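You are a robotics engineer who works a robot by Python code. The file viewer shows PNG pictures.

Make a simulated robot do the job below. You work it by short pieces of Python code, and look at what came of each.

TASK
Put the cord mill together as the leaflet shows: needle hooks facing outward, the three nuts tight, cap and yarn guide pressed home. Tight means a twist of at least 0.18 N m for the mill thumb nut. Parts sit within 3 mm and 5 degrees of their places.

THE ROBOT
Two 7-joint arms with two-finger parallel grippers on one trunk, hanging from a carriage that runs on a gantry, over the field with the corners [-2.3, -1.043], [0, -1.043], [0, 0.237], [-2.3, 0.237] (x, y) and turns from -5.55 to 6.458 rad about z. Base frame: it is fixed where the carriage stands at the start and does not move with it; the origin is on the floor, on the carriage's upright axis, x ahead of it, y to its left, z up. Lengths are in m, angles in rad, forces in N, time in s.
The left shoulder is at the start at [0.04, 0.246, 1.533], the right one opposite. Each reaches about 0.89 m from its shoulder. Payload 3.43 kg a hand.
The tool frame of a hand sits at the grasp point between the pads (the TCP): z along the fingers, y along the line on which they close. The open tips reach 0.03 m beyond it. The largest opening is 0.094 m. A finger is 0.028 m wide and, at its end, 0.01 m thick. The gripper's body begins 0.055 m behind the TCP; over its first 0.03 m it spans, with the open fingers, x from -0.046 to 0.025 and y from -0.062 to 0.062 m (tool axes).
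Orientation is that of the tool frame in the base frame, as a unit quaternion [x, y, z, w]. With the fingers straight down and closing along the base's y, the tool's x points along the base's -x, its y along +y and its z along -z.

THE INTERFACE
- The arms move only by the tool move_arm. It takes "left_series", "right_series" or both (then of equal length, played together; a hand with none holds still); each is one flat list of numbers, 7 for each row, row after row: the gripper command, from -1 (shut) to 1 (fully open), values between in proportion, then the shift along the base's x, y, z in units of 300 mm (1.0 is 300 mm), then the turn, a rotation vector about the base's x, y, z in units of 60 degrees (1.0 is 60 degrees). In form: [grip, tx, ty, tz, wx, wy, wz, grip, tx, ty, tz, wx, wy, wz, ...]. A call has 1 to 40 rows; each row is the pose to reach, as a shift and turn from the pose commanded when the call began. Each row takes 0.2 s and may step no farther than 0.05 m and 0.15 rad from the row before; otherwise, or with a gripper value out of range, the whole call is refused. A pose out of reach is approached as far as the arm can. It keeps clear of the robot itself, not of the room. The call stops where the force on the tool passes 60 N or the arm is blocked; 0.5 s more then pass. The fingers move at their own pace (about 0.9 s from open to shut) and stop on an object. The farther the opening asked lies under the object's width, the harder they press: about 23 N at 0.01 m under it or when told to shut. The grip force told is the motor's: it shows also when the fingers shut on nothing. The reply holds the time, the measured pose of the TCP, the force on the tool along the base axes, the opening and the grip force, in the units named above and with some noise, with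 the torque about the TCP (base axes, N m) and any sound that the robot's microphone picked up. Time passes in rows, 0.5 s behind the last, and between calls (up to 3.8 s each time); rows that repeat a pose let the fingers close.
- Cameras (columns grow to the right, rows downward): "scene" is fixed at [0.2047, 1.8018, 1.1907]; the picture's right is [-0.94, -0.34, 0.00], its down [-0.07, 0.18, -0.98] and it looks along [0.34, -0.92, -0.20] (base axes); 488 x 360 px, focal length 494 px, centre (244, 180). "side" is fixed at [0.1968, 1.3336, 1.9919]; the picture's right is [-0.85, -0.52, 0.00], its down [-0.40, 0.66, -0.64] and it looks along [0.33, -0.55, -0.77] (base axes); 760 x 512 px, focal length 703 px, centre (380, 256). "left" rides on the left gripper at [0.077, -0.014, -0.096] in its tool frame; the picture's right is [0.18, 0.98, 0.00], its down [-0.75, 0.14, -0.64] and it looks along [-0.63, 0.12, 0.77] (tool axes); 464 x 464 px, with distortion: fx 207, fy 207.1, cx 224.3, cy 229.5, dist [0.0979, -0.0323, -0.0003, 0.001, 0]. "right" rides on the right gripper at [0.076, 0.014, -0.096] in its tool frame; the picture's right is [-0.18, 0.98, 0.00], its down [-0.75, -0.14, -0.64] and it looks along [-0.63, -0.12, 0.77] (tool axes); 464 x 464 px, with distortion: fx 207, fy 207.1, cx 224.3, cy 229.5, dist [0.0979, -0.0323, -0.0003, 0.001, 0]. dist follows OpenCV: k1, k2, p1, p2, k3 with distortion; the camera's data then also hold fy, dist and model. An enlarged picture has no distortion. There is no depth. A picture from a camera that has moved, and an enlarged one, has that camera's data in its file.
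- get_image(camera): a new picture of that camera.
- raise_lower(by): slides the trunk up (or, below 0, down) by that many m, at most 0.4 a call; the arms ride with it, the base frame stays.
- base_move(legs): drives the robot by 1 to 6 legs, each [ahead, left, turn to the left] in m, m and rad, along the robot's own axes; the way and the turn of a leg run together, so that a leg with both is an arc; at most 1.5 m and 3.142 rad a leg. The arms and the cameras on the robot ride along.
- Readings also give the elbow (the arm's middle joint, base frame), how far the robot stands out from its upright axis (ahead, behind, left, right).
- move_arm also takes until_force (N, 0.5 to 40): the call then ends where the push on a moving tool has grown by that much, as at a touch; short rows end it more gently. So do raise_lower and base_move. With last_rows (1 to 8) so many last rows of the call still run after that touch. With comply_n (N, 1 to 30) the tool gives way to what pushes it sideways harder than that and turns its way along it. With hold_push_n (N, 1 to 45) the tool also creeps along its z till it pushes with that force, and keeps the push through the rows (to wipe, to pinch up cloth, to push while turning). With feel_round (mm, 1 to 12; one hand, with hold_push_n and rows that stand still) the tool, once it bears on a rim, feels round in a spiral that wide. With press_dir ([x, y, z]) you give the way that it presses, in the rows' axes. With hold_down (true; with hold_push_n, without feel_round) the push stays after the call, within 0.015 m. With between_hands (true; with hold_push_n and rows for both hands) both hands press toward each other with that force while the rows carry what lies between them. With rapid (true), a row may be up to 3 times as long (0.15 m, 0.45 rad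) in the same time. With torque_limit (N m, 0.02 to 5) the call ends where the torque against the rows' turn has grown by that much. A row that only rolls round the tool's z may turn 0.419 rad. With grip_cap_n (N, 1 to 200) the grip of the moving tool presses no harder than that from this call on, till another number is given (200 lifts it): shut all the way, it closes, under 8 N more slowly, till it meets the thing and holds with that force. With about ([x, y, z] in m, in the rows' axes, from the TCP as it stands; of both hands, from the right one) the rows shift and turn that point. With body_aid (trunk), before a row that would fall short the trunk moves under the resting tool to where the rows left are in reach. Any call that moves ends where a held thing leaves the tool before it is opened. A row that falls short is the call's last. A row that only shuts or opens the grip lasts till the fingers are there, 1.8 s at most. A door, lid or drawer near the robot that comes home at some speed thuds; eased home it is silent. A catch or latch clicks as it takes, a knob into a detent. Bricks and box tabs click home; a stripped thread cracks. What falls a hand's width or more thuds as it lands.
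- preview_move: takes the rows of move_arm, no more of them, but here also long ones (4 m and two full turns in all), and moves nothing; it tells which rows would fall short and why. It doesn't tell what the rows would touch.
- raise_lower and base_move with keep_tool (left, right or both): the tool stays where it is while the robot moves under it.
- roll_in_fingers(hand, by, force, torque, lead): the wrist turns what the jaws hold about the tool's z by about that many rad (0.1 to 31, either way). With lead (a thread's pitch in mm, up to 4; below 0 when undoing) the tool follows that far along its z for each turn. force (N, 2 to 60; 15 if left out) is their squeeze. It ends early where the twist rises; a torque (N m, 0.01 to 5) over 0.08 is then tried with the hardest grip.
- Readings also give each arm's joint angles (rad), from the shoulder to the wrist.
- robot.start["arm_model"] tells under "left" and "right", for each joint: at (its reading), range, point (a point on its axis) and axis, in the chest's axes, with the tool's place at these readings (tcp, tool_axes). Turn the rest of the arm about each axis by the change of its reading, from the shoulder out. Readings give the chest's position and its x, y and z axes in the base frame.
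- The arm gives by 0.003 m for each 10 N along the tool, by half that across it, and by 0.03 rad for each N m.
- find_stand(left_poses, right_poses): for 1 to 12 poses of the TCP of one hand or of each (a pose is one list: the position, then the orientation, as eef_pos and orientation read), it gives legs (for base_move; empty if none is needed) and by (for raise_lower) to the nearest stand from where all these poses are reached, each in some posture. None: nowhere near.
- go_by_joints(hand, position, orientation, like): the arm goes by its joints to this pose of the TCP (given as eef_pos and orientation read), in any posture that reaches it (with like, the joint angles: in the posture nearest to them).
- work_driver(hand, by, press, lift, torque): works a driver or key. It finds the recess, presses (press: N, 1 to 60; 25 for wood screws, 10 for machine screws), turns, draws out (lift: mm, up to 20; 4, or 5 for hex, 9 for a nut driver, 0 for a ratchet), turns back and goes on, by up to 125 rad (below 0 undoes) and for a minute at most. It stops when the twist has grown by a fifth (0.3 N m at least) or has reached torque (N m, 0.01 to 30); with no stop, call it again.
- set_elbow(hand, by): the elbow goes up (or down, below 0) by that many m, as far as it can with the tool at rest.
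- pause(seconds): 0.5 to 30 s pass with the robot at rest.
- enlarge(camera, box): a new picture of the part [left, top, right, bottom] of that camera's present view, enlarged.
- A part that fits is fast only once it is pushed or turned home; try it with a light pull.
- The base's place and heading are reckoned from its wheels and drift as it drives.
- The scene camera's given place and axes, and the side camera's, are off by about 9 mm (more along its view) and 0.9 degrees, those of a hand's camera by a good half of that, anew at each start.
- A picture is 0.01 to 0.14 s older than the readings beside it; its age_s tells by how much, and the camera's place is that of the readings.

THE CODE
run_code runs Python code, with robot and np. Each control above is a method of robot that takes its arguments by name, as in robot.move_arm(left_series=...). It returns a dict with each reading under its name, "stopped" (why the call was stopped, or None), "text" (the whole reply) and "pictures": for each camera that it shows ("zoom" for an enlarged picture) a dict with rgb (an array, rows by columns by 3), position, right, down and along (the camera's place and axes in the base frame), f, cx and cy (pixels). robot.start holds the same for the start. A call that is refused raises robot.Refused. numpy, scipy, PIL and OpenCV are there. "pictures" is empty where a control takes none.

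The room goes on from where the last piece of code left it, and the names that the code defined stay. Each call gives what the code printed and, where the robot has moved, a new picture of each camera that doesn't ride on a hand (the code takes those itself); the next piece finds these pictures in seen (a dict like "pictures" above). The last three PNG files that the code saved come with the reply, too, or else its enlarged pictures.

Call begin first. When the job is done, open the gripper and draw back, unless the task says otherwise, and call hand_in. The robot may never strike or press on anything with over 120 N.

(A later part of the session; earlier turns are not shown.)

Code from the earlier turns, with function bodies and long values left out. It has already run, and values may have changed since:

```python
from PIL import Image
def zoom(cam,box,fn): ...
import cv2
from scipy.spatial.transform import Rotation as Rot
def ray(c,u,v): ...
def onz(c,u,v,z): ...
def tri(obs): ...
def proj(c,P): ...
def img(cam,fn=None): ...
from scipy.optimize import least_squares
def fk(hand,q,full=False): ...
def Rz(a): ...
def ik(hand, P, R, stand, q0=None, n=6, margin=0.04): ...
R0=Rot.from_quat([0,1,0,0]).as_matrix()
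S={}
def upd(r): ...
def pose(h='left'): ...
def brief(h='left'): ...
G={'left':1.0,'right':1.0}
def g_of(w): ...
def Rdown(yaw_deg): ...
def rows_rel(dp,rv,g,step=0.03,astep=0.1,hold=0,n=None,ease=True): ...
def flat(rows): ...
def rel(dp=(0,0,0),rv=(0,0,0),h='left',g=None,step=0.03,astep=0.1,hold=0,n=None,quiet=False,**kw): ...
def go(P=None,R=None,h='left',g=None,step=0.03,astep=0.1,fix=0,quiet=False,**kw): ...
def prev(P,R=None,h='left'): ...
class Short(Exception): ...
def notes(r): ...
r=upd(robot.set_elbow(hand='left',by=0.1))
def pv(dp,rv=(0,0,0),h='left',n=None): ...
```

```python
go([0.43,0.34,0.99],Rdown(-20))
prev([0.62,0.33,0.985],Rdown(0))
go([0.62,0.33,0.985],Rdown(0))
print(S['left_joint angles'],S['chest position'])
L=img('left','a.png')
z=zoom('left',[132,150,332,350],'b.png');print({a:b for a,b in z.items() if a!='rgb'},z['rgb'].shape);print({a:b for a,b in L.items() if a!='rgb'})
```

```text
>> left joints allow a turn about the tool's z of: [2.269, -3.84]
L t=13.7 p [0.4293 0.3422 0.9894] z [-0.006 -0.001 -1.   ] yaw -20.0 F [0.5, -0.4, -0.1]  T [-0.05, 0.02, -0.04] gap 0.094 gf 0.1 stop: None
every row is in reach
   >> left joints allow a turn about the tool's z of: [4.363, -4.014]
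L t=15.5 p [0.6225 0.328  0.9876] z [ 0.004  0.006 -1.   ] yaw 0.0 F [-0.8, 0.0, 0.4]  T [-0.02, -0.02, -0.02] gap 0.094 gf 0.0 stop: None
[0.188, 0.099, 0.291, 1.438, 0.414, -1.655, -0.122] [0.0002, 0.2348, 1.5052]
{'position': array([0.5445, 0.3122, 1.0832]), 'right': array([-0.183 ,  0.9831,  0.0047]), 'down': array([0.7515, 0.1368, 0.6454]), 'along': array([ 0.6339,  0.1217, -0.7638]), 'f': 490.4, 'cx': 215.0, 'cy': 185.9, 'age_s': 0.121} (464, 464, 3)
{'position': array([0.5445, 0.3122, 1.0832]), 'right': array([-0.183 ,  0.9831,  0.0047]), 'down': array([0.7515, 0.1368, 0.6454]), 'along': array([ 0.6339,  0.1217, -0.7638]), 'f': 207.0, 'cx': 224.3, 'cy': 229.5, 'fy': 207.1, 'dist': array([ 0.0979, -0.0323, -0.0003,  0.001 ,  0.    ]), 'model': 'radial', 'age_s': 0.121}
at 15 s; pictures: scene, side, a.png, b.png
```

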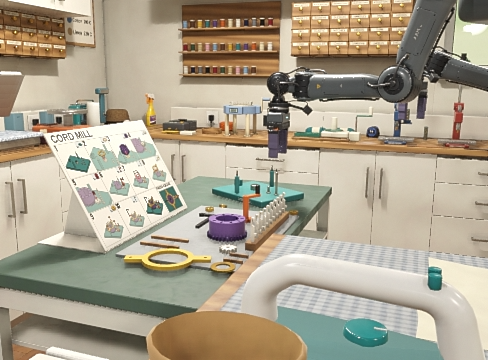

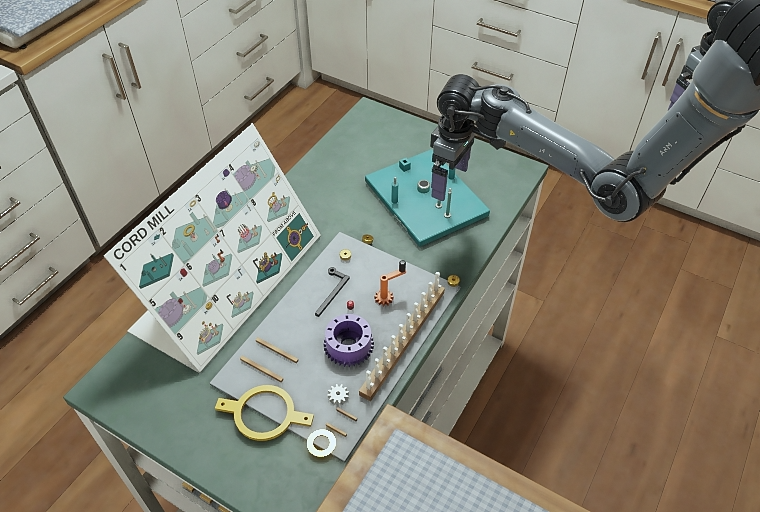

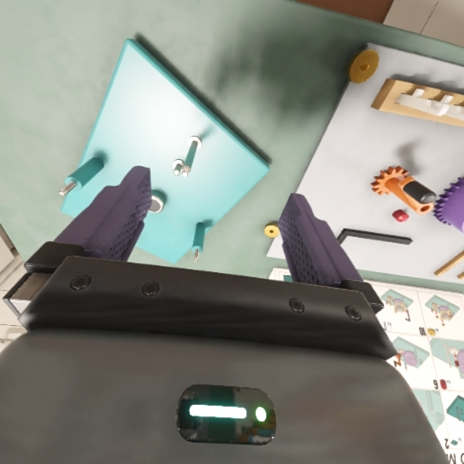

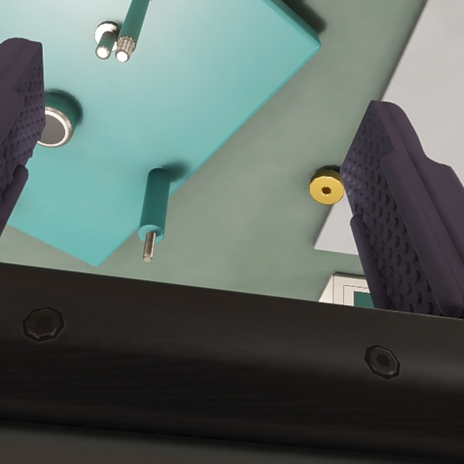

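```python
SZ={'left':(464,464),'right':(464,464),'side':(760,512),'scene':(488,360)}
COR={k:np.zeros(6) for k in SZ}
def cc(c,cam,x=None):
    x=COR[cam] if x is None else x
    M=np.c_[c['right'],c['down'],c['along']];u,s,vt=np.linalg.svd(M);M=u@vt
    o=dict(c);o['position']=np.array(c['position'])+M@x[:3];M2=M@Rot.from_rotvec(x[3:6]).as_matrix()
    o['right'],o['down'],o['along']=M2.T;o['raw']=c;o['cam']=cam
    return o
def full(cam='left',fn=None): return cc(img(cam,fn),cam)
def zat(P,rad,cam='left',fn=None,base=None):
    c=full(cam) if base is None else base
    uv=proj(c,P);d=np.dot(np.array(P)-c['position'],c['along']);hw=max(rad/d*c['f'],6)
    W,H=SZ[cam];hx=hw*W/H;hy=hw
    box=[int(round(max(0,uv[0]-hx))),int(round(max(0,uv[1]-hy))),int(round(min(W,uv[0]+hx))),int(round(min(H,uv[1]+hy)))]
    z=robot.enlarge(camera=cam,box=box)['pictures']['zoom']
    if fn: Image.fromarray(z['rgb']).save(fn)
    return cc(z,cam)
def trunk(zc):
    d=zc-S['chest position'][2]
    if abs(d)>0.004: upd(robot.raise_lower(by=float(d)))
def settle(t=0.5): return upd(robot.pause(seconds=t))
def mount(c,h='left'):
    p,R=pose(h);c=c.get('raw',c);return R.T@(c['position']-p),R.T@np.c_[c['right'],c['down'],c['along']]
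for i in range(2):
    settle();brief();print(mount(img('left'))[0])
prev([0.70,0.29,0.975],Rdown(0))
go([0.70,0.29,0.975],Rdown(0));settle();brief();print(mount(img('left'))[0],S['left_joint angles'],S['chest position'])
full('left','a.png')
z=zat([0.72,0.284,0.853],0.04,fn='b.png')
z=zat([0.72,0.284,0.853],0.12,fn='c.png')
```

```text
L t=16.0 p [0.6217 0.328  0.9874] z [ 0.006  0.006 -1.   ] yaw 0.0 F [0.5, 0.0, 0.5] [-0.57, 0.12, -0.05] T [0.01, -0.02, -0.01] gap 0.094 gf 0.1 stop: None
[ 0.0758 -0.0141 -0.0964]
L t=16.5 p [0.6215 0.328  0.9874] z [ 0.006  0.006 -1.   ] yaw -0.1 F [-0.1, -0.6, 0.6] [-0.29, -0.1, 0.33] T [-0.01, 0.02, 0.02] gap 0.094 gf 0.2 stop: None
[ 0.0757 -0.0143 -0.0964]
every row is in reach
   >> left joints allow a turn about the tool's z of: [5.76, -5.236]
L t=17.5 p [0.7002 0.2905 0.9746] z [-0.008 -0.004 -1.   ] yaw 0.6 F [0.4, -0.2, 0.4]  T [0.01, 0.0, 0.02] gap 0.094 gf 0.1 stop: None
L t=18.0 p [0.7004 0.2902 0.9751] z [-0.004 -0.006 -1.   ] yaw 0.3 F [-0.3, -0.9, 0.5] [0.13, 0.0, 0.41] T [-0.01, 0.01, 0.02] gap 0.094 gf 0.1 stop: None
[ 0.0765 -0.0148 -0.0961] [0.492, 0.133, 0.309, 0.99, 0.354, -1.494, -0.084] [0.0004, 0.2347, 1.5052]
at 18 s; pictures: scene, side, a.png, b.png, c.png
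```

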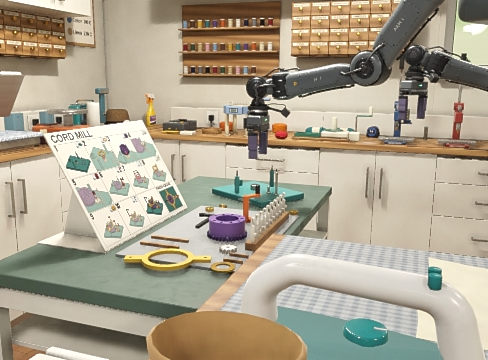

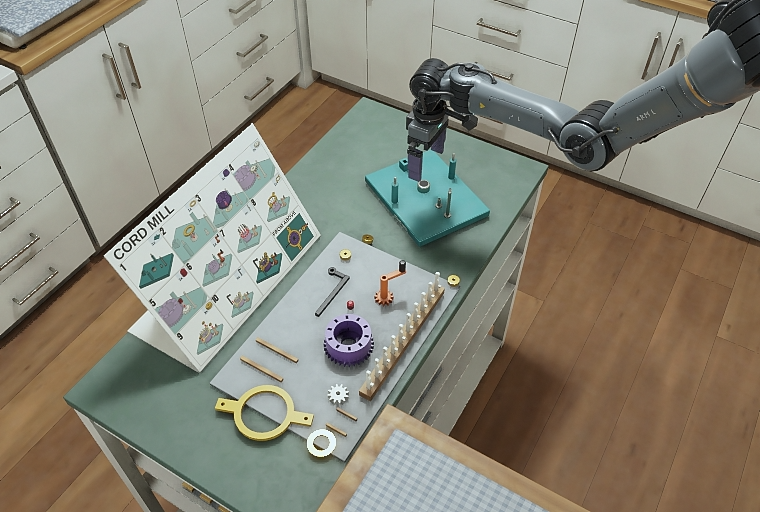

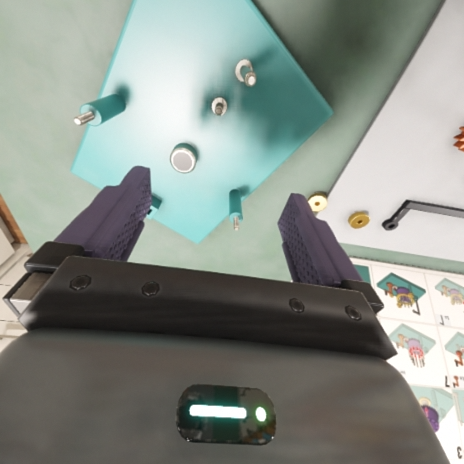

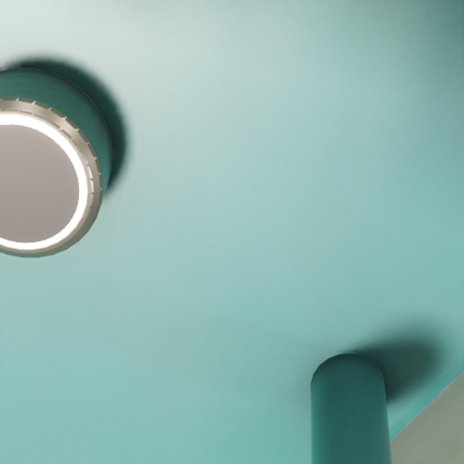

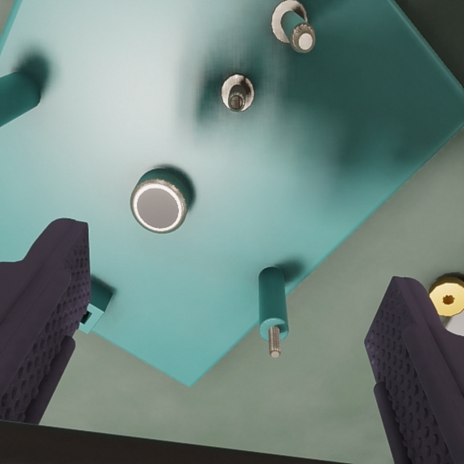

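```python
import pickle
def rect(c,C,half,res=None,n=464):
    # top-down picture of plane z=C[2]; picture right=+y, down=+x
    s=np.linspace(-half,half,n);X,Y=np.meshgrid(s,s,indexing='ij')
    P=np.c_[C[0]+X.ravel(),C[1]+Y.ravel(),np.full(n*n,C[2])]
    uv=proj(c,P).astype(np.float32)-0.5
    return cv2.remap(c['rgb'],uv[:,0].reshape(n,n),uv[:,1].reshape(n,n),cv2.INTER_CUBIC)
def montage(ims,fn,cols=3):
    h=max(i.shape[0] for i in ims);w=max(i.shape[1] for i in ims);rows=(len(ims)+cols-1)//cols
    M=np.zeros((h*rows,w*min(cols,len(ims)),3),np.uint8)
    for k,i in enumerate(ims): M[k//cols*h:k//cols*h+i.shape[0],k%cols*w:k%cols*w+i.shape[1]]=i
    Image.fromarray(M).save(fn)
sp=onz(full(),183,158,0.853);print(sp)
CAL=[]
def calshot():
    settle();b=full()
    CAL.append(dict(full=b,z=zat(sp,0.035,base=b),w=zat(sp,0.11,base=b),pose=pose(),q=list(S['left_joint angles'])))
calshot()
for yaw,d in [(45,0.0),(90,0.0),(130,0),(-45,0.0),(-90,0.0),(-135,0),(-180,0)]:
    R=Rdown(yaw);P=np.array([sp[0],sp[1],0.98])+R[:,0]*0.0
    if yaw==-45: go(None,Rdown(40),astep=0.14,quiet=True)
    go(P,R,astep=0.14);calshot()
montage([c['z']['rgb'] for c in CAL],'a.png',4)
```

```text
[0.715  0.2474 0.853 ]
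   >> left joints allow a turn about the tool's z of: [5.411, -3.316]
L t=20.1 p [0.7153 0.2474 0.9793] z [-0.002 -0.001 -1.   ] yaw 45.0 F [-0.2, 0.6, -0.2]  T [-0.01, 0.01, 0.02] gap 0.094 gf 0.1 stop: None
   >> left joints allow a turn about the tool's z of: [6.109, -3.491]
L t=22.2 p [0.7132 0.2482 0.9788] z [-0.003 -0.    -1.   ] yaw 90.5 F [-0.8, -0.2, -0.1]  T [-0.04, 0.01, 0.01] gap 0.094 gf 0.0 stop: None
   >> left joints allow a turn about the tool's z of: [6.283, -1.745]
L t=24.1 p [0.716  0.2478 0.9816] z [-0.005 -0.002 -1.   ] yaw 130.2 F [-0.1, 0.1, -0.4]  T [0.01, -0.01, 0.01] gap 0.094 gf 0.0 stop: None
   >> left joints allow a turn about the tool's z of: [5.236, -4.363]
   >> left joints allow a turn about the tool's z of: [3.84, -4.887]
L t=29.9 p [0.7163 0.2467 0.9805] z [-0.006  0.    -1.   ] yaw -45.0 F [0.4, 0.8, 0.4]  T [0.03, -0.03, -0.01] gap 0.094 gf 0.0 stop: None
   >> left joints allow a turn about the tool's z of: [2.967, -6.283]
L t=32.0 p [0.7145 0.249  0.9817] z [-0.001 -0.004 -1.   ] yaw -90.0 F [0.6, 0.2, -0.1]  T [0.03, -0.01, 0.02] gap 0.094 gf 0.1 stop: None
   >> left joints allow a turn about the tool's z of: [2.269, -6.283]
L t=34.1 p [0.7158 0.2455 0.9799] z [-0.002  0.004 -1.   ] yaw -135.0 F [0.0, 0.5, -0.1]  T [-0.01, 0.01, -0.01] gap 0.094 gf 0.0 stop: None
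   >> left joints allow a turn about the tool's z of: [1.396, -6.283]
L t=36.2 p [0.7148 0.2488 0.9791] z [ 0.     0.002 -1.   ] yaw 179.7 F [-0.3, -1.1, -1.1]  T [0.02, -0.02, 0.0] gap 0.094 gf 0.1 stop: None
at 37 s; pictures: scene, side, a.png
```

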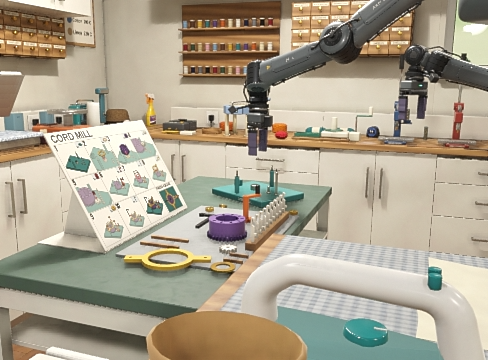

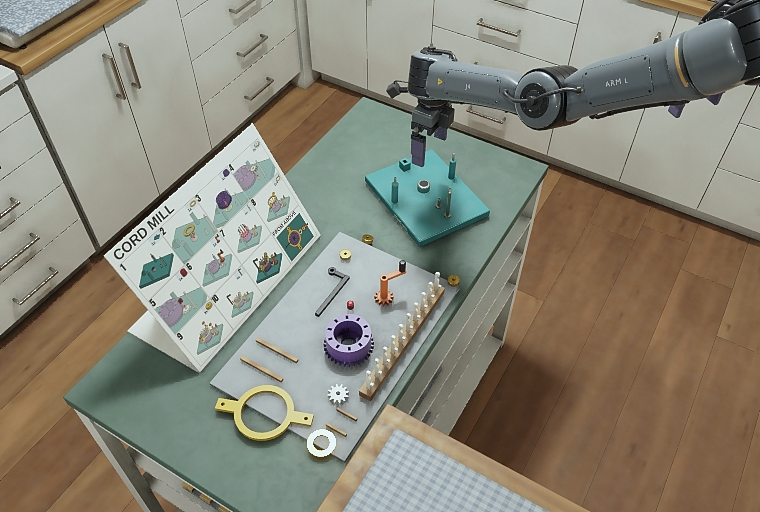

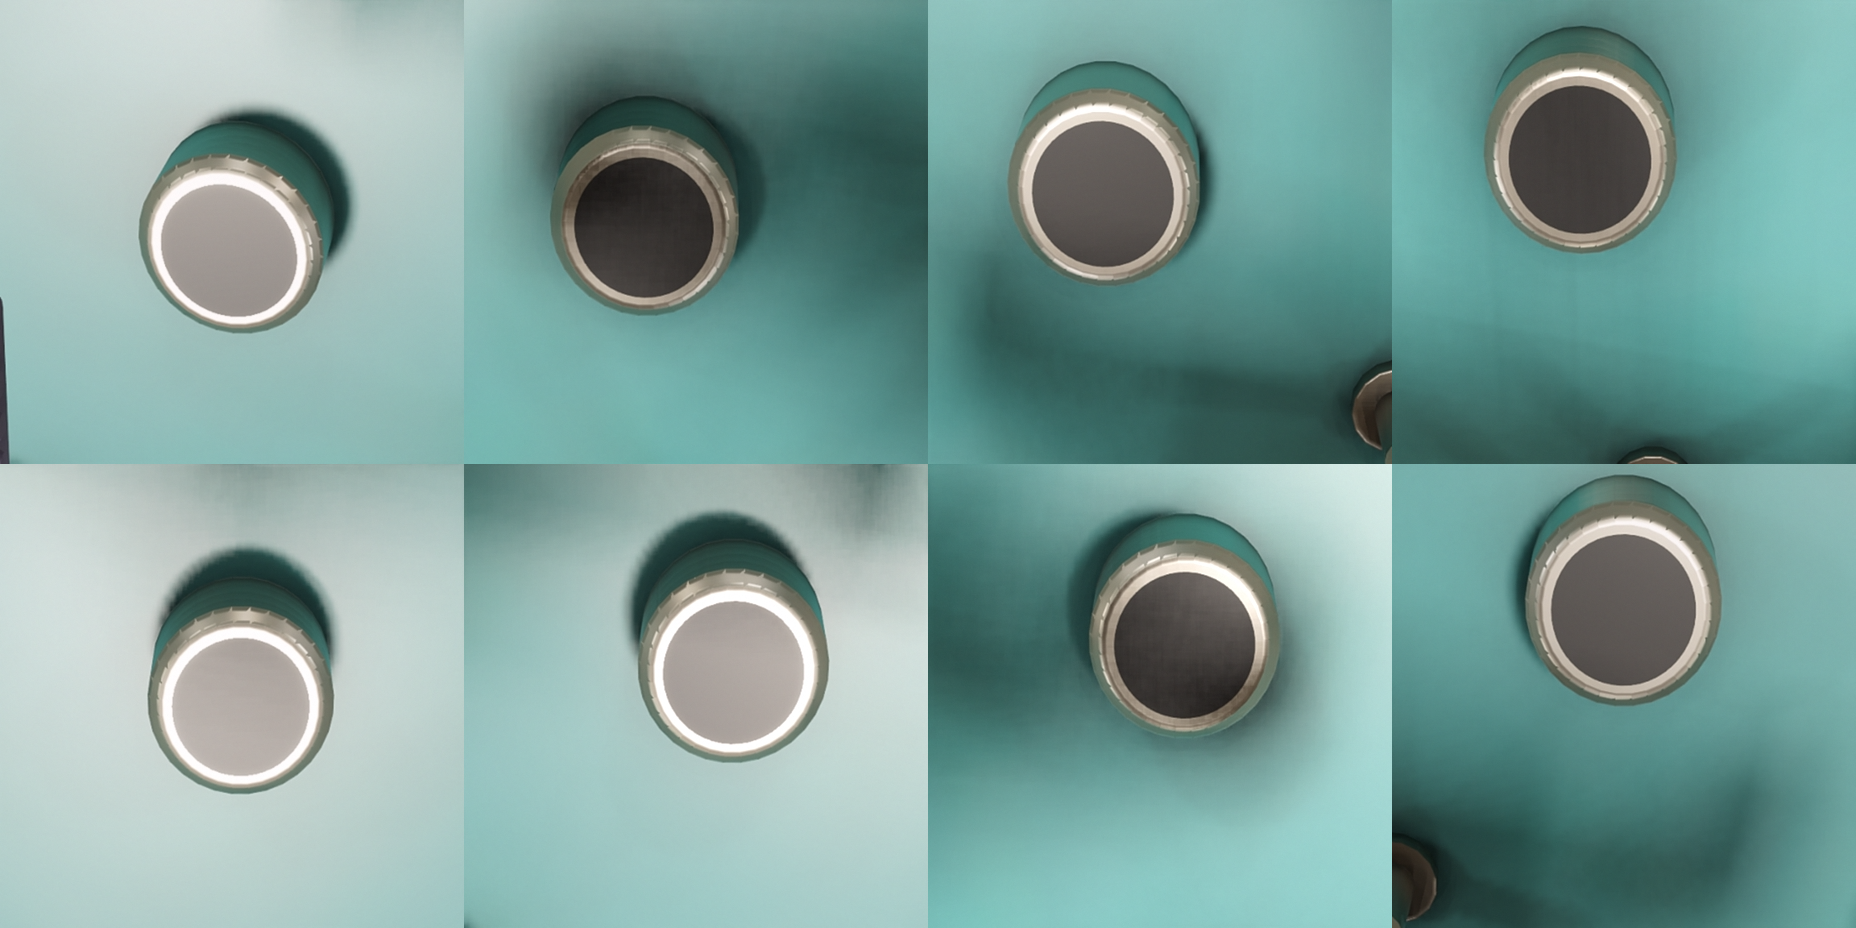

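```python
from scipy.ndimage import map_coordinates, gaussian_filter, gaussian_filter1d
def samp(c,P,sig=0.8):
    uv=proj(c,P)-0.5
    im=c['rgb'].astype(float)
    return np.stack([map_coordinates(gaussian_filter(im[...,k],sig),[uv[:,1],uv[:,0]],order=1,cval=np.nan) for k in range(3)],-1)
def fitcirc(c,C,r,dr=0.0015,sign=0,fixr=False,arc=None,it=3,w=(1,1,1),N=90):
    C=np.array(C,float)
    for k in range(it):
        th=np.linspace(0,2*np.pi,N,endpoint=False) if arc is None else np.radians(np.concatenate([np.linspace(a,b,max(5,int(N*(b-a)/360))) for a,b in arc]))
        rr=r+np.linspace(-dr,dr,61)
        P=np.stack([C[0]+np.outer(np.cos(th),rr),C[1]+np.outer(np.sin(th),rr),np.full((len(th),61),C[2])],-1)
        I=samp(c,P.reshape(-1,3)).reshape(len(th),61,3)
        d=np.gradient(I,axis=1)
        g=np.linalg.norm(d,axis=2) if sign==0 else sign*(d@np.array(w,float))
        g=np.nan_to_num(g);g=gaussian_filter1d(g,1.0,axis=1)
        j=g.argmax(1);ok=(j>0)&(j<60)&(g.max(1)>0.25*np.median(g.max(1)))
        E=P[np.arange(len(th)),j][ok]
        o=least_squares(lambda x:(np.hypot(E[:,0]-x[0],E[:,1]-x[1])-(r if fixr else x[2]))*1e3,[C[0],C[1],r],loss='cauchy',f_scale=0.08,x_scale=1e-3)
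        C[:2]=o.x[:2];r=r if fixr else o.x[2];dr=max(dr*0.6,0.0005)
    return C,r,float(np.median(abs(o.fun))),float((abs(o.fun)<0.15).sum()/len(th)),E
def findcirc(c,C,r,search,sign=1,w=(1,1,1),stepm=0.0004):
    half=search+r*1.3;n=int(2*half/0.0002)|1
    I=rect(c,C,half,n=n).astype(np.float32);px=2*half/(n-1)
    k=int(r*1.2/px);yy,xx=np.mgrid[-k:k+1,-k:k+1];rr=np.hypot(xx,yy)*px
    T=((rr>r)&(rr<r+0.0006)).astype(np.float32);T/=T.sum();T2=((rr<r)&(rr>r-0.0006)).astype(np.float32);T2/=T2.sum()
    M=sign*cv2.filter2D(I@np.array(w,np.float32),-1,T-T2)
    m=int(search/px);c0=n//2;sub=M[c0-m:c0+m+1,c0-m:c0+m+1];i,j=np.unravel_index(sub.argmax(),sub.shape)
    return np.array([C[0]+(i-m)*px,C[1]+(j-m)*px,C[2]])
for P,R in [([0.70,0.28,0.97],Rdown(-150)),([0.69,0.25,0.97],Rdown(-90)),([0.69,0.24,0.97],Rot.from_euler('y',-20,degrees=True).as_matrix()@Rdown(-30)),([0.66,0.24,0.975],Rdown(0)),([0.72,0.22,0.97],Rot.from_euler('x',-20,degrees=True).as_matrix()@Rdown(0)),([0.72,0.27,0.97],Rot.from_euler('x',20,degrees=True).as_matrix()@Rdown(0)),([0.76,0.25,0.97],Rot.from_euler('y',-20,degrees=True).as_matrix()@Rdown(0))]:
    try: go(P,R,astep=0.14,quiet=True)
    except Short: pass
    calshot()
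pix=[(233,250),(644-464,227),(1103-928,193),(1580-1392,160),(241,706-464),(734-464,672-464),(1185-928,645-464),(1623-1392,610-464)]
for i,k in enumerate(CAL):
    C=onz(k['z'],*pix[i],0.853) if i<8 else findcirc(k['z'],sp,0.0107,0.018)
    k['fit']=fitcirc(k['z'],C,0.0107,0.001,sign=1);print(k['fit'][:4])
montage([c['z']['rgb'] for c in CAL[8:]],'a.png',4)
```

```text
>> left joints allow a turn about the tool's z of: [3.142, -6.283]
   >> left joints allow a turn about the tool's z of: [4.363, -6.283]
   >> left joints allow a turn about the tool's z of: [5.411, -5.76]
   >> left joints allow a turn about the tool's z of: [5.934, -5.236]
   >> left joints allow a turn about the tool's z of: [4.363, -5.061]
   >> left joints allow a turn about the tool's z of: [4.189, -3.142]
   >> left joints allow a turn about the tool's z of: [5.934, -5.236]
(array([0.719 , 0.2472, 0.853 ]), np.float64(0.010287382501913885), 0.01664304329623053, 1.0)
(array([0.7213, 0.2432, 0.853 ]), np.float64(0.010333001467955556), 0.015510996545609751, 1.0)
(array([0.7242, 0.2444, 0.853 ]), np.float64(0.010364725323985207), 0.016103260772934447, 1.0)
(array([0.7265, 0.2464, 0.853 ]), np.float64(0.010318054192805686), 0.01644135556193218, 1.0)
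(array([0.7179, 0.2467, 0.853 ]), np.float64(0.01032192146544626), 0.014640074731112583, 1.0)
(array([0.72  , 0.2511, 0.853 ]), np.float64(0.01033960970986563), 0.015932956494393857, 1.0)
(array([0.722 , 0.2505, 0.853 ]), np.float64(0.010359681471047162), 0.016613185902341655, 1.0)
(array([0.7258, 0.2494, 0.853 ]), np.float64(0.010339860223810251), 0.016544772800109776, 1.0)
(array([0.7218, 0.2528, 0.853 ]), np.float64(0.010325523627121413), 0.016304580683192474, 1.0)
(array([0.7176, 0.2506, 0.853 ]), np.float64(0.01031655874806342), 0.017260737636672074, 1.0)
(array([0.714 , 0.2463, 0.853 ]), np.float64(0.010224400566127645), 0.017695225190198817, 1.0)
(array([0.7158, 0.2441, 0.853 ]), np.float64(0.010337481122037008), 0.025018596817155507, 1.0)
(array([0.7202, 0.2442, 0.853 ]), np.float64(0.010349107478385248), 0.01772483775301821, 1.0)
(array([0.7188, 0.244 , 0.853 ]), np.float64(0.010208315912119282), 0.016819970896959566, 1.0)
(array([0.7191, 0.2434, 0.853 ]), np.float64(0.010184110272140806), 0.016260595074319394, 1.0)
at 51 s; pictures: scene, side, a.png
```

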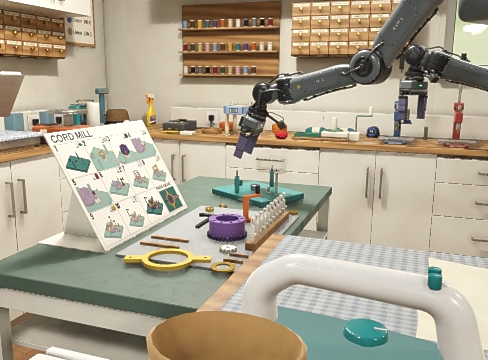

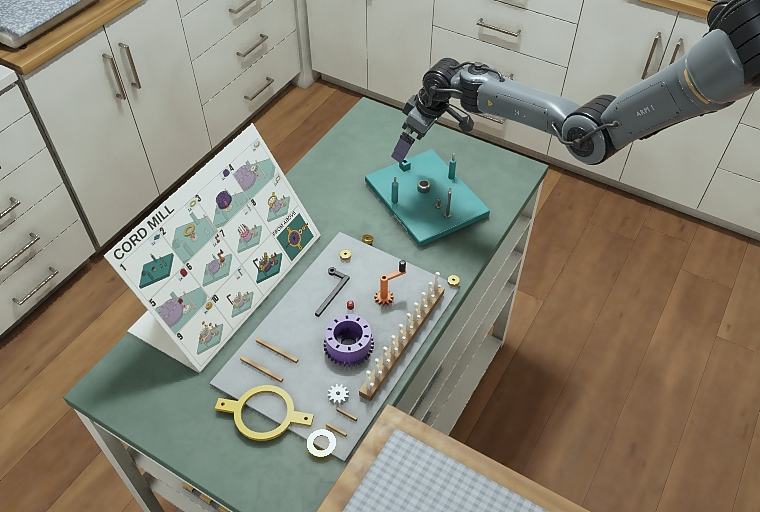

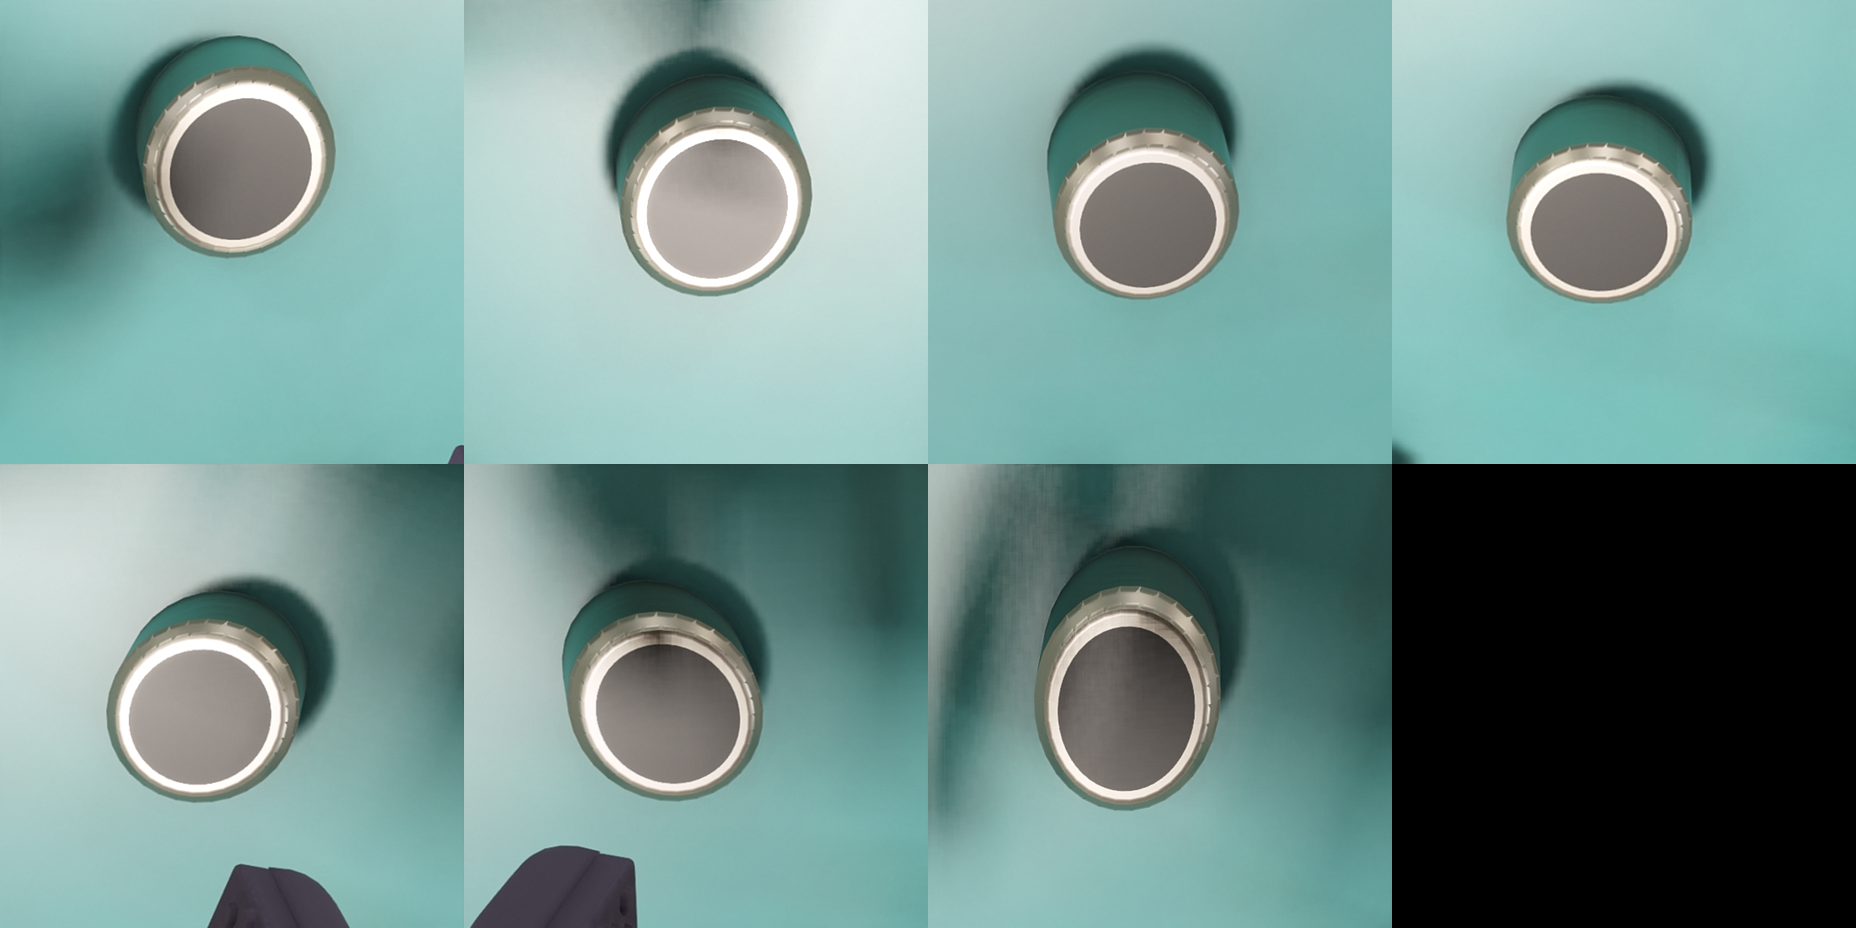

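```python
for k in CAL: k['uv']=proj(k['z'],k['fit'][4]*0+k['fit'][0])[0]; k['euv']=proj(k['z'],k['fit'][4][::6])
ms=[]
for k in CAL:
    p,R=k['pose'];c=k['z']['raw'];ms.append((R.T@(c['position']-p),R.T@np.c_[c['right'],c['down'],c['along']]))
Rm=Rot.from_matrix([m[1] for m in ms]).mean();tm=np.mean([m[0] for m in ms],0)
for m,k in zip(ms,CAL): print((m[0]-tm)*1e3,(Rot.from_matrix(m[1])*Rm.inv()).as_rotvec()*1e3)
def camfrom(k,mode):
    c=dict(k['z']['raw'])
    if mode=='b':
        p,R=k['pose'];c['position']=p+R@tm;c['right'],c['down'],c['along']=(R@Rm.as_matrix()).T
    return c
for mode in 'ab':
    def f(x):
        out=[]
        for k in CAL:
            c=cc(camfrom(k,mode),'left',x[:6])
            out+=list((onz(c,*k['uv'],x[8])[:2]-x[6:8])*1e3)
            E=np.array([onz(c,*e,x[8]) for e in k['euv']]);C=onz(c,*k['uv'],x[8])
            out.append((np.linalg.norm(E-C,axis=1).mean()-x[9])*1e3*10)
        return np.r_[out,x[:3]*1e3*0.01,x[3:6]*100*0.02]
    o=least_squares(f,np.r_[np.zeros(6),0.72,0.247,0.853,0.0103],x_scale=1e-3)
    print(mode,o.x*1e3,np.std(o.fun));print(o.fun[:45].reshape(-1,3).T.round(2))
    if mode=='a': xa=o.x
    else: xb=o.x
```

```text
[-0.308  -0.3774  0.6394] [ 0.3388 -0.4779 -2.0097]
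[-0.1489  1.3733 -0.5715] [-1.5141 -0.6394 -2.9991]
[ 0.3958  0.9752 -1.0033] [ 0.1901 -2.4871 -2.9482]
[-0.7621  0.4073  1.423 ] [ 0.6528  1.9773 -1.235 ]
[ 0.7355 -0.986  -0.0216] [-1.1024  0.6145  2.9739]
[0.6759 0.043  0.5071] [ 1.4781  0.5739 -0.3873]
[-1.9365  0.139   0.23  ] [0.5965 1.9221 0.9162]
[-1.1275  0.7403  0.5949] [-0.0791  1.569   0.6203]
[-2.2096  0.3199  0.4889] [1.2656 0.0652 1.9641]
[-0.3014 -0.357  -0.3054] [ 1.3263  2.5279 -0.8958]
[ 1.5131 -0.1792 -0.2865] [-0.473  -1.8501  2.9486]
[ 1.0186  0.0271 -0.742 ] [ 1.4518 -0.004  -0.579 ]
[ 0.3274 -0.4239 -0.6932] [-0.9055 -0.1001 -0.7529]
[ 1.0038 -0.5316  0.0207] [-2.5865 -2.153   1.52  ]
[ 1.1239 -1.17   -0.2805] [-0.6393 -1.5383  0.8639]
a [  5.2091   0.9717  -1.3876   5.0092 -11.2747  -4.6622 722.6455 246.9962 840.111   10.981 ] 0.3589227999039507
[[ 0.89 -0.58 -0.56  0.39 -0.4   0.49 -0.37  0.73 -0.77 -0.29  0.09 -0.01  0.73  0.02 -0.36]
 [ 0.16  0.11  0.26 -0.05 -0.52  1.03 -0.31 -0.31 -0.18  0.33  0.31  0.04 -0.42 -0.11 -0.33]
 [ 0.03  0.12  0.41 -0.22 -0.12 -0.05  0.18  0.11 -0.02 -0.17 -0.01  0.   -0.18  0.07 -0.17]]
b [  3.3723   1.2105  -2.1049   3.3804  -4.0131  -1.8987 723.453  247.0068 840.5429  11.0056] 0.34606209341916605
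[[ 0.09 -0.28 -0.33 -0.54  0.35  0.19 -0.18  0.29  0.29 -0.33  0.44  0.13  0.22  0.04 -0.37]
 [ 0.47 -1.4  -0.1   0.36 -0.45 -0.21  0.35  0.24  0.39 -0.21 -0.04  0.49 -0.13 -0.17  0.41]
 [ 0.02 -0.27 -0.29  0.46 -0.14  0.23  0.36  0.42  0.45  0.01 -0.03 -0.32 -0.42 -0.23 -0.25]]
at 51 s; pictures: none, as the robot has not moved
```

```python
def blend(k,lam):
    a=camfrom(k,'a');b=camfrom(k,'b');c=dict(a)
    c['position']=a['position']*(1-lam)+b['position']*lam
    for n in('right','down','along'): c[n]=a[n]*(1-lam)+b[n]*lam
    return c
def f(x):
    out=[]
    for k in CAL:
        c=cc(blend(k,x[10]),'left',x[:6])
        out+=list((onz(c,*k['uv'],x[8])[:2]-x[6:8])*1e3)
        E=np.array([onz(c,*e,x[8]) for e in k['euv']]);C=onz(c,*k['uv'],x[8])
        out.append((np.linalg.norm(E-C,axis=1).mean()-x[9])*1e3*20)
    return np.r_[out,x[:3]*1e3*0.01,x[3:6]*100*0.02]
o=least_squares(f,np.r_[xa,0.5],x_scale=1e-3);print(o.x*1e3,np.std(o.fun));print(o.fun[:45].reshape(-1,3).T.round(2))
for k in CAL:
    a=camfrom(k,'a');b=camfrom(k,'b')
    Ra=np.c_[a['right'],a['down'],a['along']];Rb=np.c_[b['right'],b['down'],b['along']]
    p,R=k['pose'];P,Rf=fk('left',k['q']);P=Rz(-0.5956)@P+[0.0004,0.2347,1.5052]
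    print(((a['position']-b['position'])*1e3).round(1),(Rot.from_matrix(Ra@Rb.T).as_rotvec()*1e3).round(1),((P-p)*1e3).round(1),k['q'])
```

```text
[  4.2382   0.8353  -1.7345   3.7482  -7.5969  -2.9606 723.0146 246.9898 839.9863  11.0036 432.2397] 0.2925319701522538
[[ 0.53 -0.45 -0.46 -0.02 -0.09  0.34 -0.31  0.53 -0.32 -0.3   0.31  0.11  0.52 -0.02 -0.36]
 [ 0.25 -0.54  0.11  0.14 -0.49  0.5  -0.01 -0.05  0.05  0.09  0.16  0.25 -0.33 -0.1  -0.04]
 [ 0.01 -0.12  0.2   0.13 -0.26  0.14  0.5   0.48  0.41 -0.15 -0.01 -0.24 -0.51 -0.16 -0.43]]
[ 0.3 -0.4 -0.6] [-0.3 -0.5  2. ] [ 1.5 -0.4  1.1] [0.492, 0.133, 0.309, 0.99, 0.354, -1.494, -0.084]
[-0.9  1.1  0.6] [1.5 0.6 3. ] [0.8 1.2 0.9] [0.682, 0.077, 0.307, 0.731, 0.686, -1.36, 0.414]
[-1.  -0.4  1. ] [ 2.5 -0.2  2.9] [1.7 0.3 1.8] [0.796, 0.042, 0.459, 0.593, 0.939, -1.204, 0.906]
[-0.8  0.3 -1.4] [-1.1 -1.8  1.2] [1.9 0.3 0.1] [0.901, 0.042, 0.637, 0.461, 1.031, -1.028, 1.449]
[-1.2 -0.2  0. ] [ 1.2 -0.3 -3. ] [0.1 0.6 1.3] [0.576, 0.161, 0.248, 0.866, 0.019, -1.468, -0.504]
[ 0.   0.7 -0.5] [0.6 1.5 0.4] [ 0.6 -0.1 -0.2] [0.574, 0.216, 0.25, 0.846, -0.379, -1.447, -0.925]
[-1.3 -1.5 -0.2] [ 1.8 -0.9 -0.9] [ 0.2  0.3 -0.5] [0.644, 0.298, 0.14, 0.71, -0.712, -1.346, -1.351]
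[-1.1 -0.7 -0.6] [-0.1 -1.6 -0.6] [0.1 0.7 0. ] [0.731, 0.382, -0.052, 0.576, -0.953, -1.176, -1.859]
[-1.8 -1.4 -0.5] [ 1.1  0.6 -2. ] [ 0.3 -0.4 -0.1] [0.56, 0.356, 0.148, 0.789, -0.92, -1.3, -1.443]
[-0.4 -0.3  0.3] [2.5 1.3 0.9] [ 0.9  0.5 -0.2] [0.494, 0.202, 0.26, 0.941, -0.506, -1.457, -0.794]
[-1.4  0.6 -0.2] [ 0.5 -1.8 -3. ] [0.6 0.2 0.9] [0.276, 0.148, 0.084, 1.248, 0.124, -1.23, -0.152]
[-1.   0.   0.7] [-1.5 -0.   0.6] [ 0.9 -0.1  0.8] [0.405, 0.075, 0.192, 1.131, 0.321, -1.543, 0.07]
[-0.3 -0.2  0.8] [0.9 0.2 0.7] [0.7 0.6 1.7] [0.644, 0.03, 0.7, 0.831, 0.098, -1.367, -0.106]
[-1.  -0.5 -0.2] [ 2.6 -1.5 -2.2] [0.6 1.  0.8] [0.75, 0.194, -0.141, 0.504, 0.412, -1.419, 0.143]
[-1.1 -1.2 -0.1] [ 0.9 -1.5 -0.6] [1.  0.2 1.4] [0.515, 0.112, 0.236, 0.906, 0.286, -1.079, 0.058]
at 51 s; pictures: none, as the robot has not moved
```

```python
COR['left']=o.x[:6].copy();LAM=0.45
MNT={'left':(tm.copy(),Rm.as_matrix())}
def ccb(c,cam,ps=None):
    raw=c;c=dict(c)
    if cam in MNT:
        p,R=pose(cam) if ps is None else ps;t_,R_=MNT[cam]
        c['position']=np.array(c['position'])*(1-LAM)+(p+R@t_)*LAM
        for n,v in zip(('right','down','along'),(R@R_).T): c[n]=np.array(c[n])*(1-LAM)+v*LAM
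        M=np.c_[c['right'],c['down'],c['along']];u,s,vt=np.linalg.svd(M);M=u@vt
        Rt=M@R_.T;tool=(c['position']-Rt@t_,Rt)
    else: tool=None
    o=cc(c,cam);o['raw']=raw;o['tool']=tool
    return o
def full(cam='left',fn=None): return ccb(img(cam,fn),cam)
def zat(P,rad,cam='left',fn=None,base=None):
    c=full(cam) if base is None else base
    uv=proj(c,P);d=np.dot(np.array(P)-c['position'],c['along']);hw=max(rad/d*c['f'],6)
    W,H=SZ[cam];hx=hw*W/H;hy=hw
    box=[int(round(max(0,uv[0]-hx))),int(round(max(0,uv[1]-hy))),int(round(min(W,uv[0]+hx))),int(round(min(H,uv[1]+hy)))]
    z=robot.enlarge(camera=cam,box=box)['pictures']['zoom']
    if fn: Image.fromarray(z['rgb']).save(fn)
    return ccb(z,cam)
_notes=notes
def notes(r):
    ks=('clock','left_','right_','trunk travel','robot x','stands out','chest','left joints allow','right joints allow','pictures')
    bad=False
    for l in r['text'].split('\n'):
        if not l.startswith(ks):
            print('   >>',l)
            if 'out of reach' in l: bad=True
    if bad: brief(); raise Short()
W_=[ccb(k['w']['raw'],'left',k['pose']) for k in CAL]
SP=np.array([0.7230,0.2470,0.840])
def lab(im,t):
    im=im.copy();cv2.putText(im,str(t),(5,22),0,0.7,(255,0,0),2);return im
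montage([lab(W_[i]['rgb'],i) for i in (2,3,5,7,11,12)],'a.png',3)
```

```text
at 51 s; pictures: a.png
```

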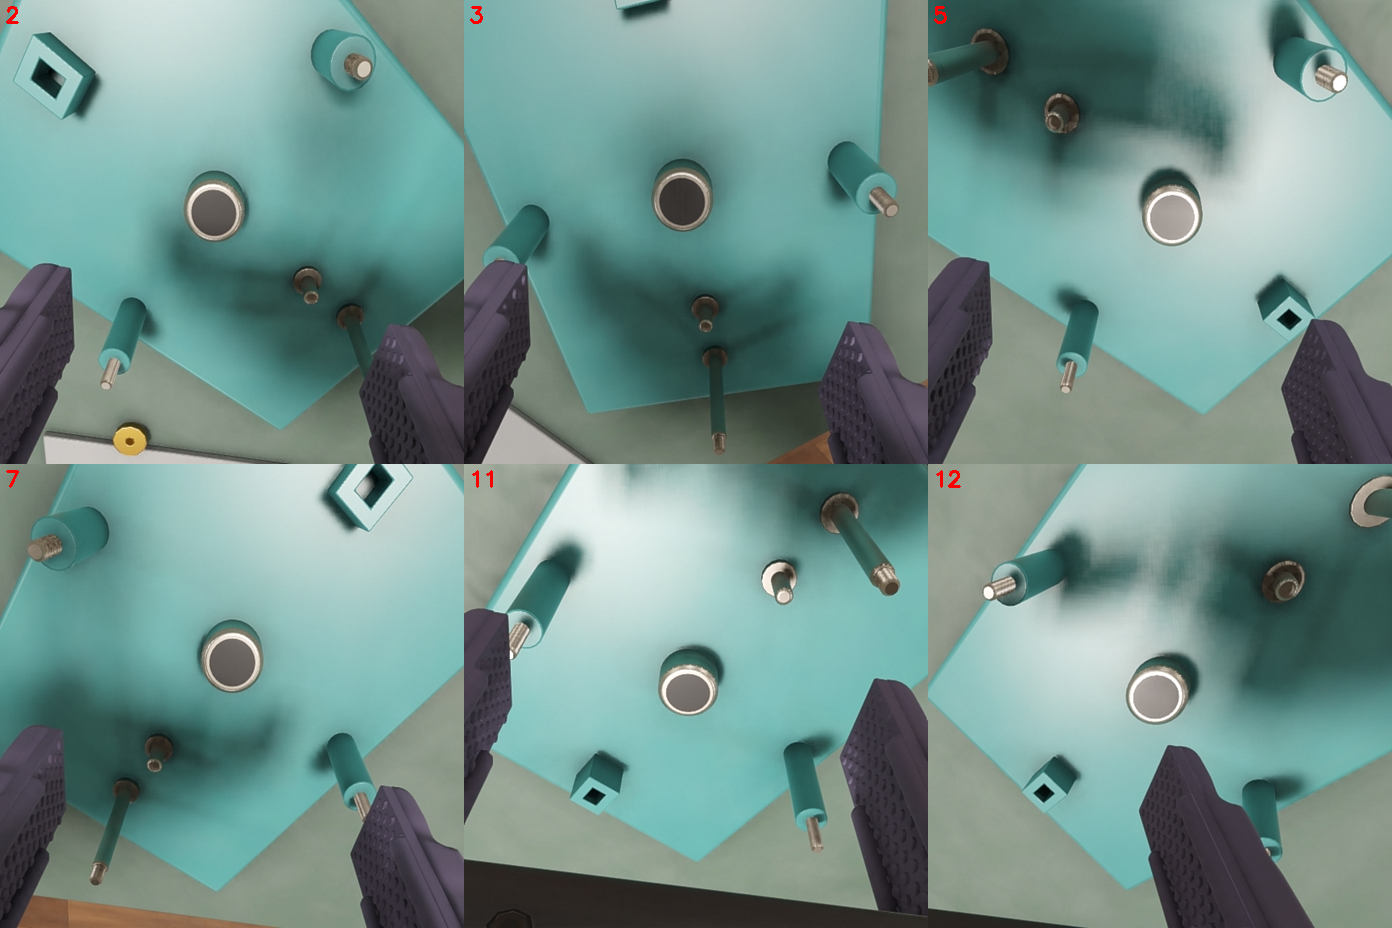

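```python
def T_(l):
    off={2:(0,0),3:(464,0),5:(928,0),7:(0,464),11:(464,464),12:(928,464)}
    p,e=tri([(W_[i],u-off[i][0],v-off[i][1]) for i,u,v in l]);return p,(np.array(e)*1e3).round(2)
F={}
F['postA_tip']=[(2,363,69),(3,891,209),(5,1068,389),(7,38,550),(12,990,593)]
F['postB_tip']=[(2,106,385),(5,1339,83),(11,817,847)]
F['postA_sh']=[(2,351,63),(3,877,194),(5,1073,363),(7,55,544),(12,1010,585)]
F['postB_sh']=[(2,115,360),(5,1322,75),(11,811,818),(7,358,794)]
F['idler_tip']=[(2,311,298),(3,706,326),(5,1055,122),(7,154,766),(11,785,596),(12,1287,591)]
F['idler_collar']=[(2,307,281),(3,705,309),(5,1062,114),(7,159,749),(11,779,580),(12,1283,582)]
F['crank_tip']=[(3,719,449),(7,96,880),(11,890,586)]
F['crank_collar']=[(2,350,317),(3,715,358),(5,989,51),(7,126,790),(11,840,514)]
F['socket']=[(2,47,77),(5,1289,319),(11,595,795),(12,1045,792),(7,372,487)]
F['cornerC']=[(2,281,428),(3,589,412)]
F['cornerD']=[(5,1203,413),(11,493,697),(12,929,696)]
FP={}
for k,v in F.items():
    FP[k],e=T_(v);d=FP[k]-SP;print(k,FP[k],e,'r %.4f ang %.1f'%(np.hypot(*d[:2]),np.degrees(np.arctan2(d[1],d[0]))))
```

```text
postA_tip [0.7109 0.2158 0.9666] [43.08 33.03 24.11 99.89 44.76] r 0.0335 ang -111.2
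postB_tip [0.762  0.3178 0.896 ] [0.54 0.58 0.52] r 0.0808 ang 61.2
postA_sh [0.7106 0.2163 0.9539] [43.52 33.59 24.49 99.98 44.55] r 0.0331 ang -112.0
postB_sh [0.7329 0.2732 0.953 ] [17.82 49.08 35.39 60.2 ] r 0.0280 ang 69.2
idler_tip [0.6652 0.2793 0.8451] [0.56 0.44 0.61 0.08 0.48 0.96] r 0.0662 ang 150.8
idler_collar [0.6652 0.2791 0.8251] [0.57 0.38 0.45 0.29 0.24 0.55] r 0.0661 ang 151.0
crank_tip [0.6334 0.2966 0.9067] [0.04 0.15 0.14] r 0.1024 ang 151.0
crank_collar [0.6332 0.297  0.8238] [0.58 0.36 0.48 0.82 0.69] r 0.1028 ang 150.9
socket [0.7982 0.2058 0.842 ] [0.34 0.43 0.47 0.18 0.35] r 0.0858 ang -28.7
cornerC [0.6488 0.4004 0.8149] [0.19 0.19] r 0.1704 ang 115.8
cornerD [0.758  0.137  0.8431] [10.43 19.12 10.85] r 0.1155 ang -72.3
at 51 s; pictures: none, as the robot has not moved
```

```python
F['postA_tip']=[(2,363,69),(3,891,209),(5,1068,389),(12,990,593)]
F['postB_tip']=[(2,106,385),(5,1339,83),(11,817,847),(7,38,550)]
F['postA_sh']=[(2,351,63),(3,877,194),(5,1073,363),(12,1010,585),(7,358,794)]
F['postB_sh']=[(2,115,360),(5,1322,75),(11,811,818),(7,55,544)]
for k in ['postA_tip','postB_tip','postA_sh','postB_sh']:
    FP[k],e=T_(F[k]);d=FP[k]-SP;print(k,FP[k],e,'r %.4f ang %.1f'%(np.hypot(*d[:2]),np.degrees(np.arctan2(d[1],d[0]))))
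go([0.70,0.32,0.975],Rdown(0))
trunk(1.47)
go([0.66,0.50,0.96],Rdown(0));settle();V1=full('left','a.png');print(S['left_joint angles'])
```

```text
postA_tip [0.6847 0.1768 0.8971] [0.73 0.24 0.82 0.11] r 0.0800 ang -118.6
postB_tip [0.7622 0.3178 0.8956] [0.91 0.44 0.31 0.64] r 0.0809 ang 61.0
postA_sh [0.6844 0.1768 0.876 ] [0.49 1.19 0.71 0.79 0.82] r 0.0801 ang -118.8
postB_sh [0.762  0.3178 0.8754] [0.59 0.26 0.2  0.24] r 0.0808 ang 61.1
L t=51.9 p [0.7007 0.3196 0.9764] z [ 0.002 -0.002 -1.   ] yaw -0.0 F [0.0, -0.9, 0.6]  T [0.0, 0.01, 0.03] gap 0.094 gf 0.0 stop: None
L t=54.8 p [0.6606 0.5    0.9597] z [ 0.002 -0.002 -1.   ] yaw -0.0 F [0.5, -1.2, -0.4]  T [0.0, -0.01, -0.01] gap 0.094 gf 0.1 stop: None
[0.234, 0.218, 0.717, 1.316, 0.133, -1.635, -0.281]
at 55 s; pictures: scene, side, a.png
```

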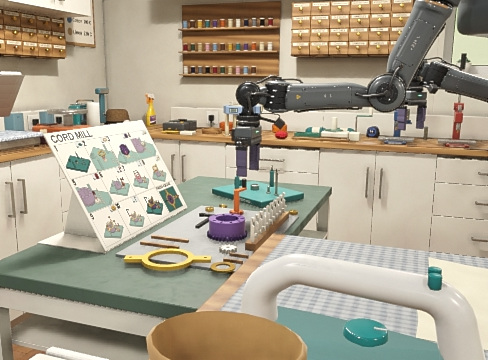

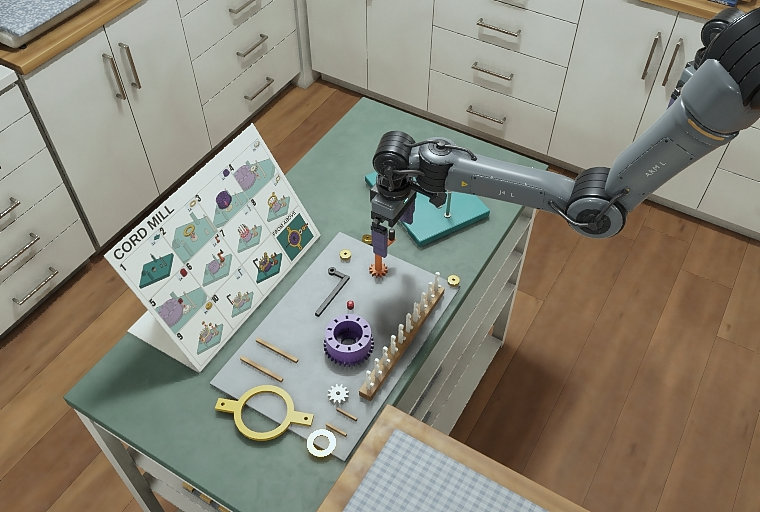

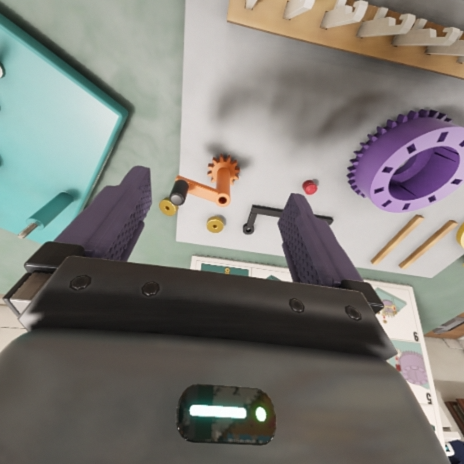

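```python
z=zat(onz(V1,205,185,0.86),0.06,fn='a.png')
zoom('side',[320,210,460,310],'b.png')
zoom('scene',[195,140,295,235],'c.png')
print(onz(V1,224,168,0.818))
print(S['text'])
```

```text
[0.6847 0.506  0.818 ]
clock: 55.3
left_eef_pos: [0.6606, 0.4999, 0.9595]
left_orientation: [-0.001, 1.0, 0.0, 0.001]
left_force: [-0.3, -0.1, -0.1]
left_mean force: [0.11, 0.21, -0.03]
left_wrist_torque: [-0.01, -0.01, 0.01]
left_finger_gap: 0.094
left_gripper_force: 0.1
left_joint angles: [0.234, 0.218, 0.717, 1.316, 0.133, -1.635, -0.281]
left_elbow: [0.3041, 0.4388, 1.1583]
right_eef_pos: [0.2423, -0.0497, 1.0506]
right_orientation: [0.293, 0.956, 0.0, 0.0]
right_force: [-0.3, -0.1, -0.4]
right_mean force: [0.53, 0.14, 0.45]
right_wrist_torque: [-0.01, 0.0, 0.02]
right_finger_gap: 0.094
right_gripper_force: 0.0
right_joint angles: [-0.028, 0.094, -0.51, 2.035, 0.176, -1.97, 0.351]
right_elbow: [-0.0998, -0.0176, 1.1311]
trunk travel left (down, up): [-0.703, 0.078]
robot x, y, heading: [0.0016, 0.2349, -0.598]
stands out: [0.452, 0.094, 0.651, 0.334]
chest position: [0.0, 0.2344, 1.4706]
chest axes: [[0.8278, -0.561, 0.0], [0.561, 0.8278, 0.0], [0.0, 0.0, 1.0]]
at 55 s; pictures: a.png, b.png, c.png
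```

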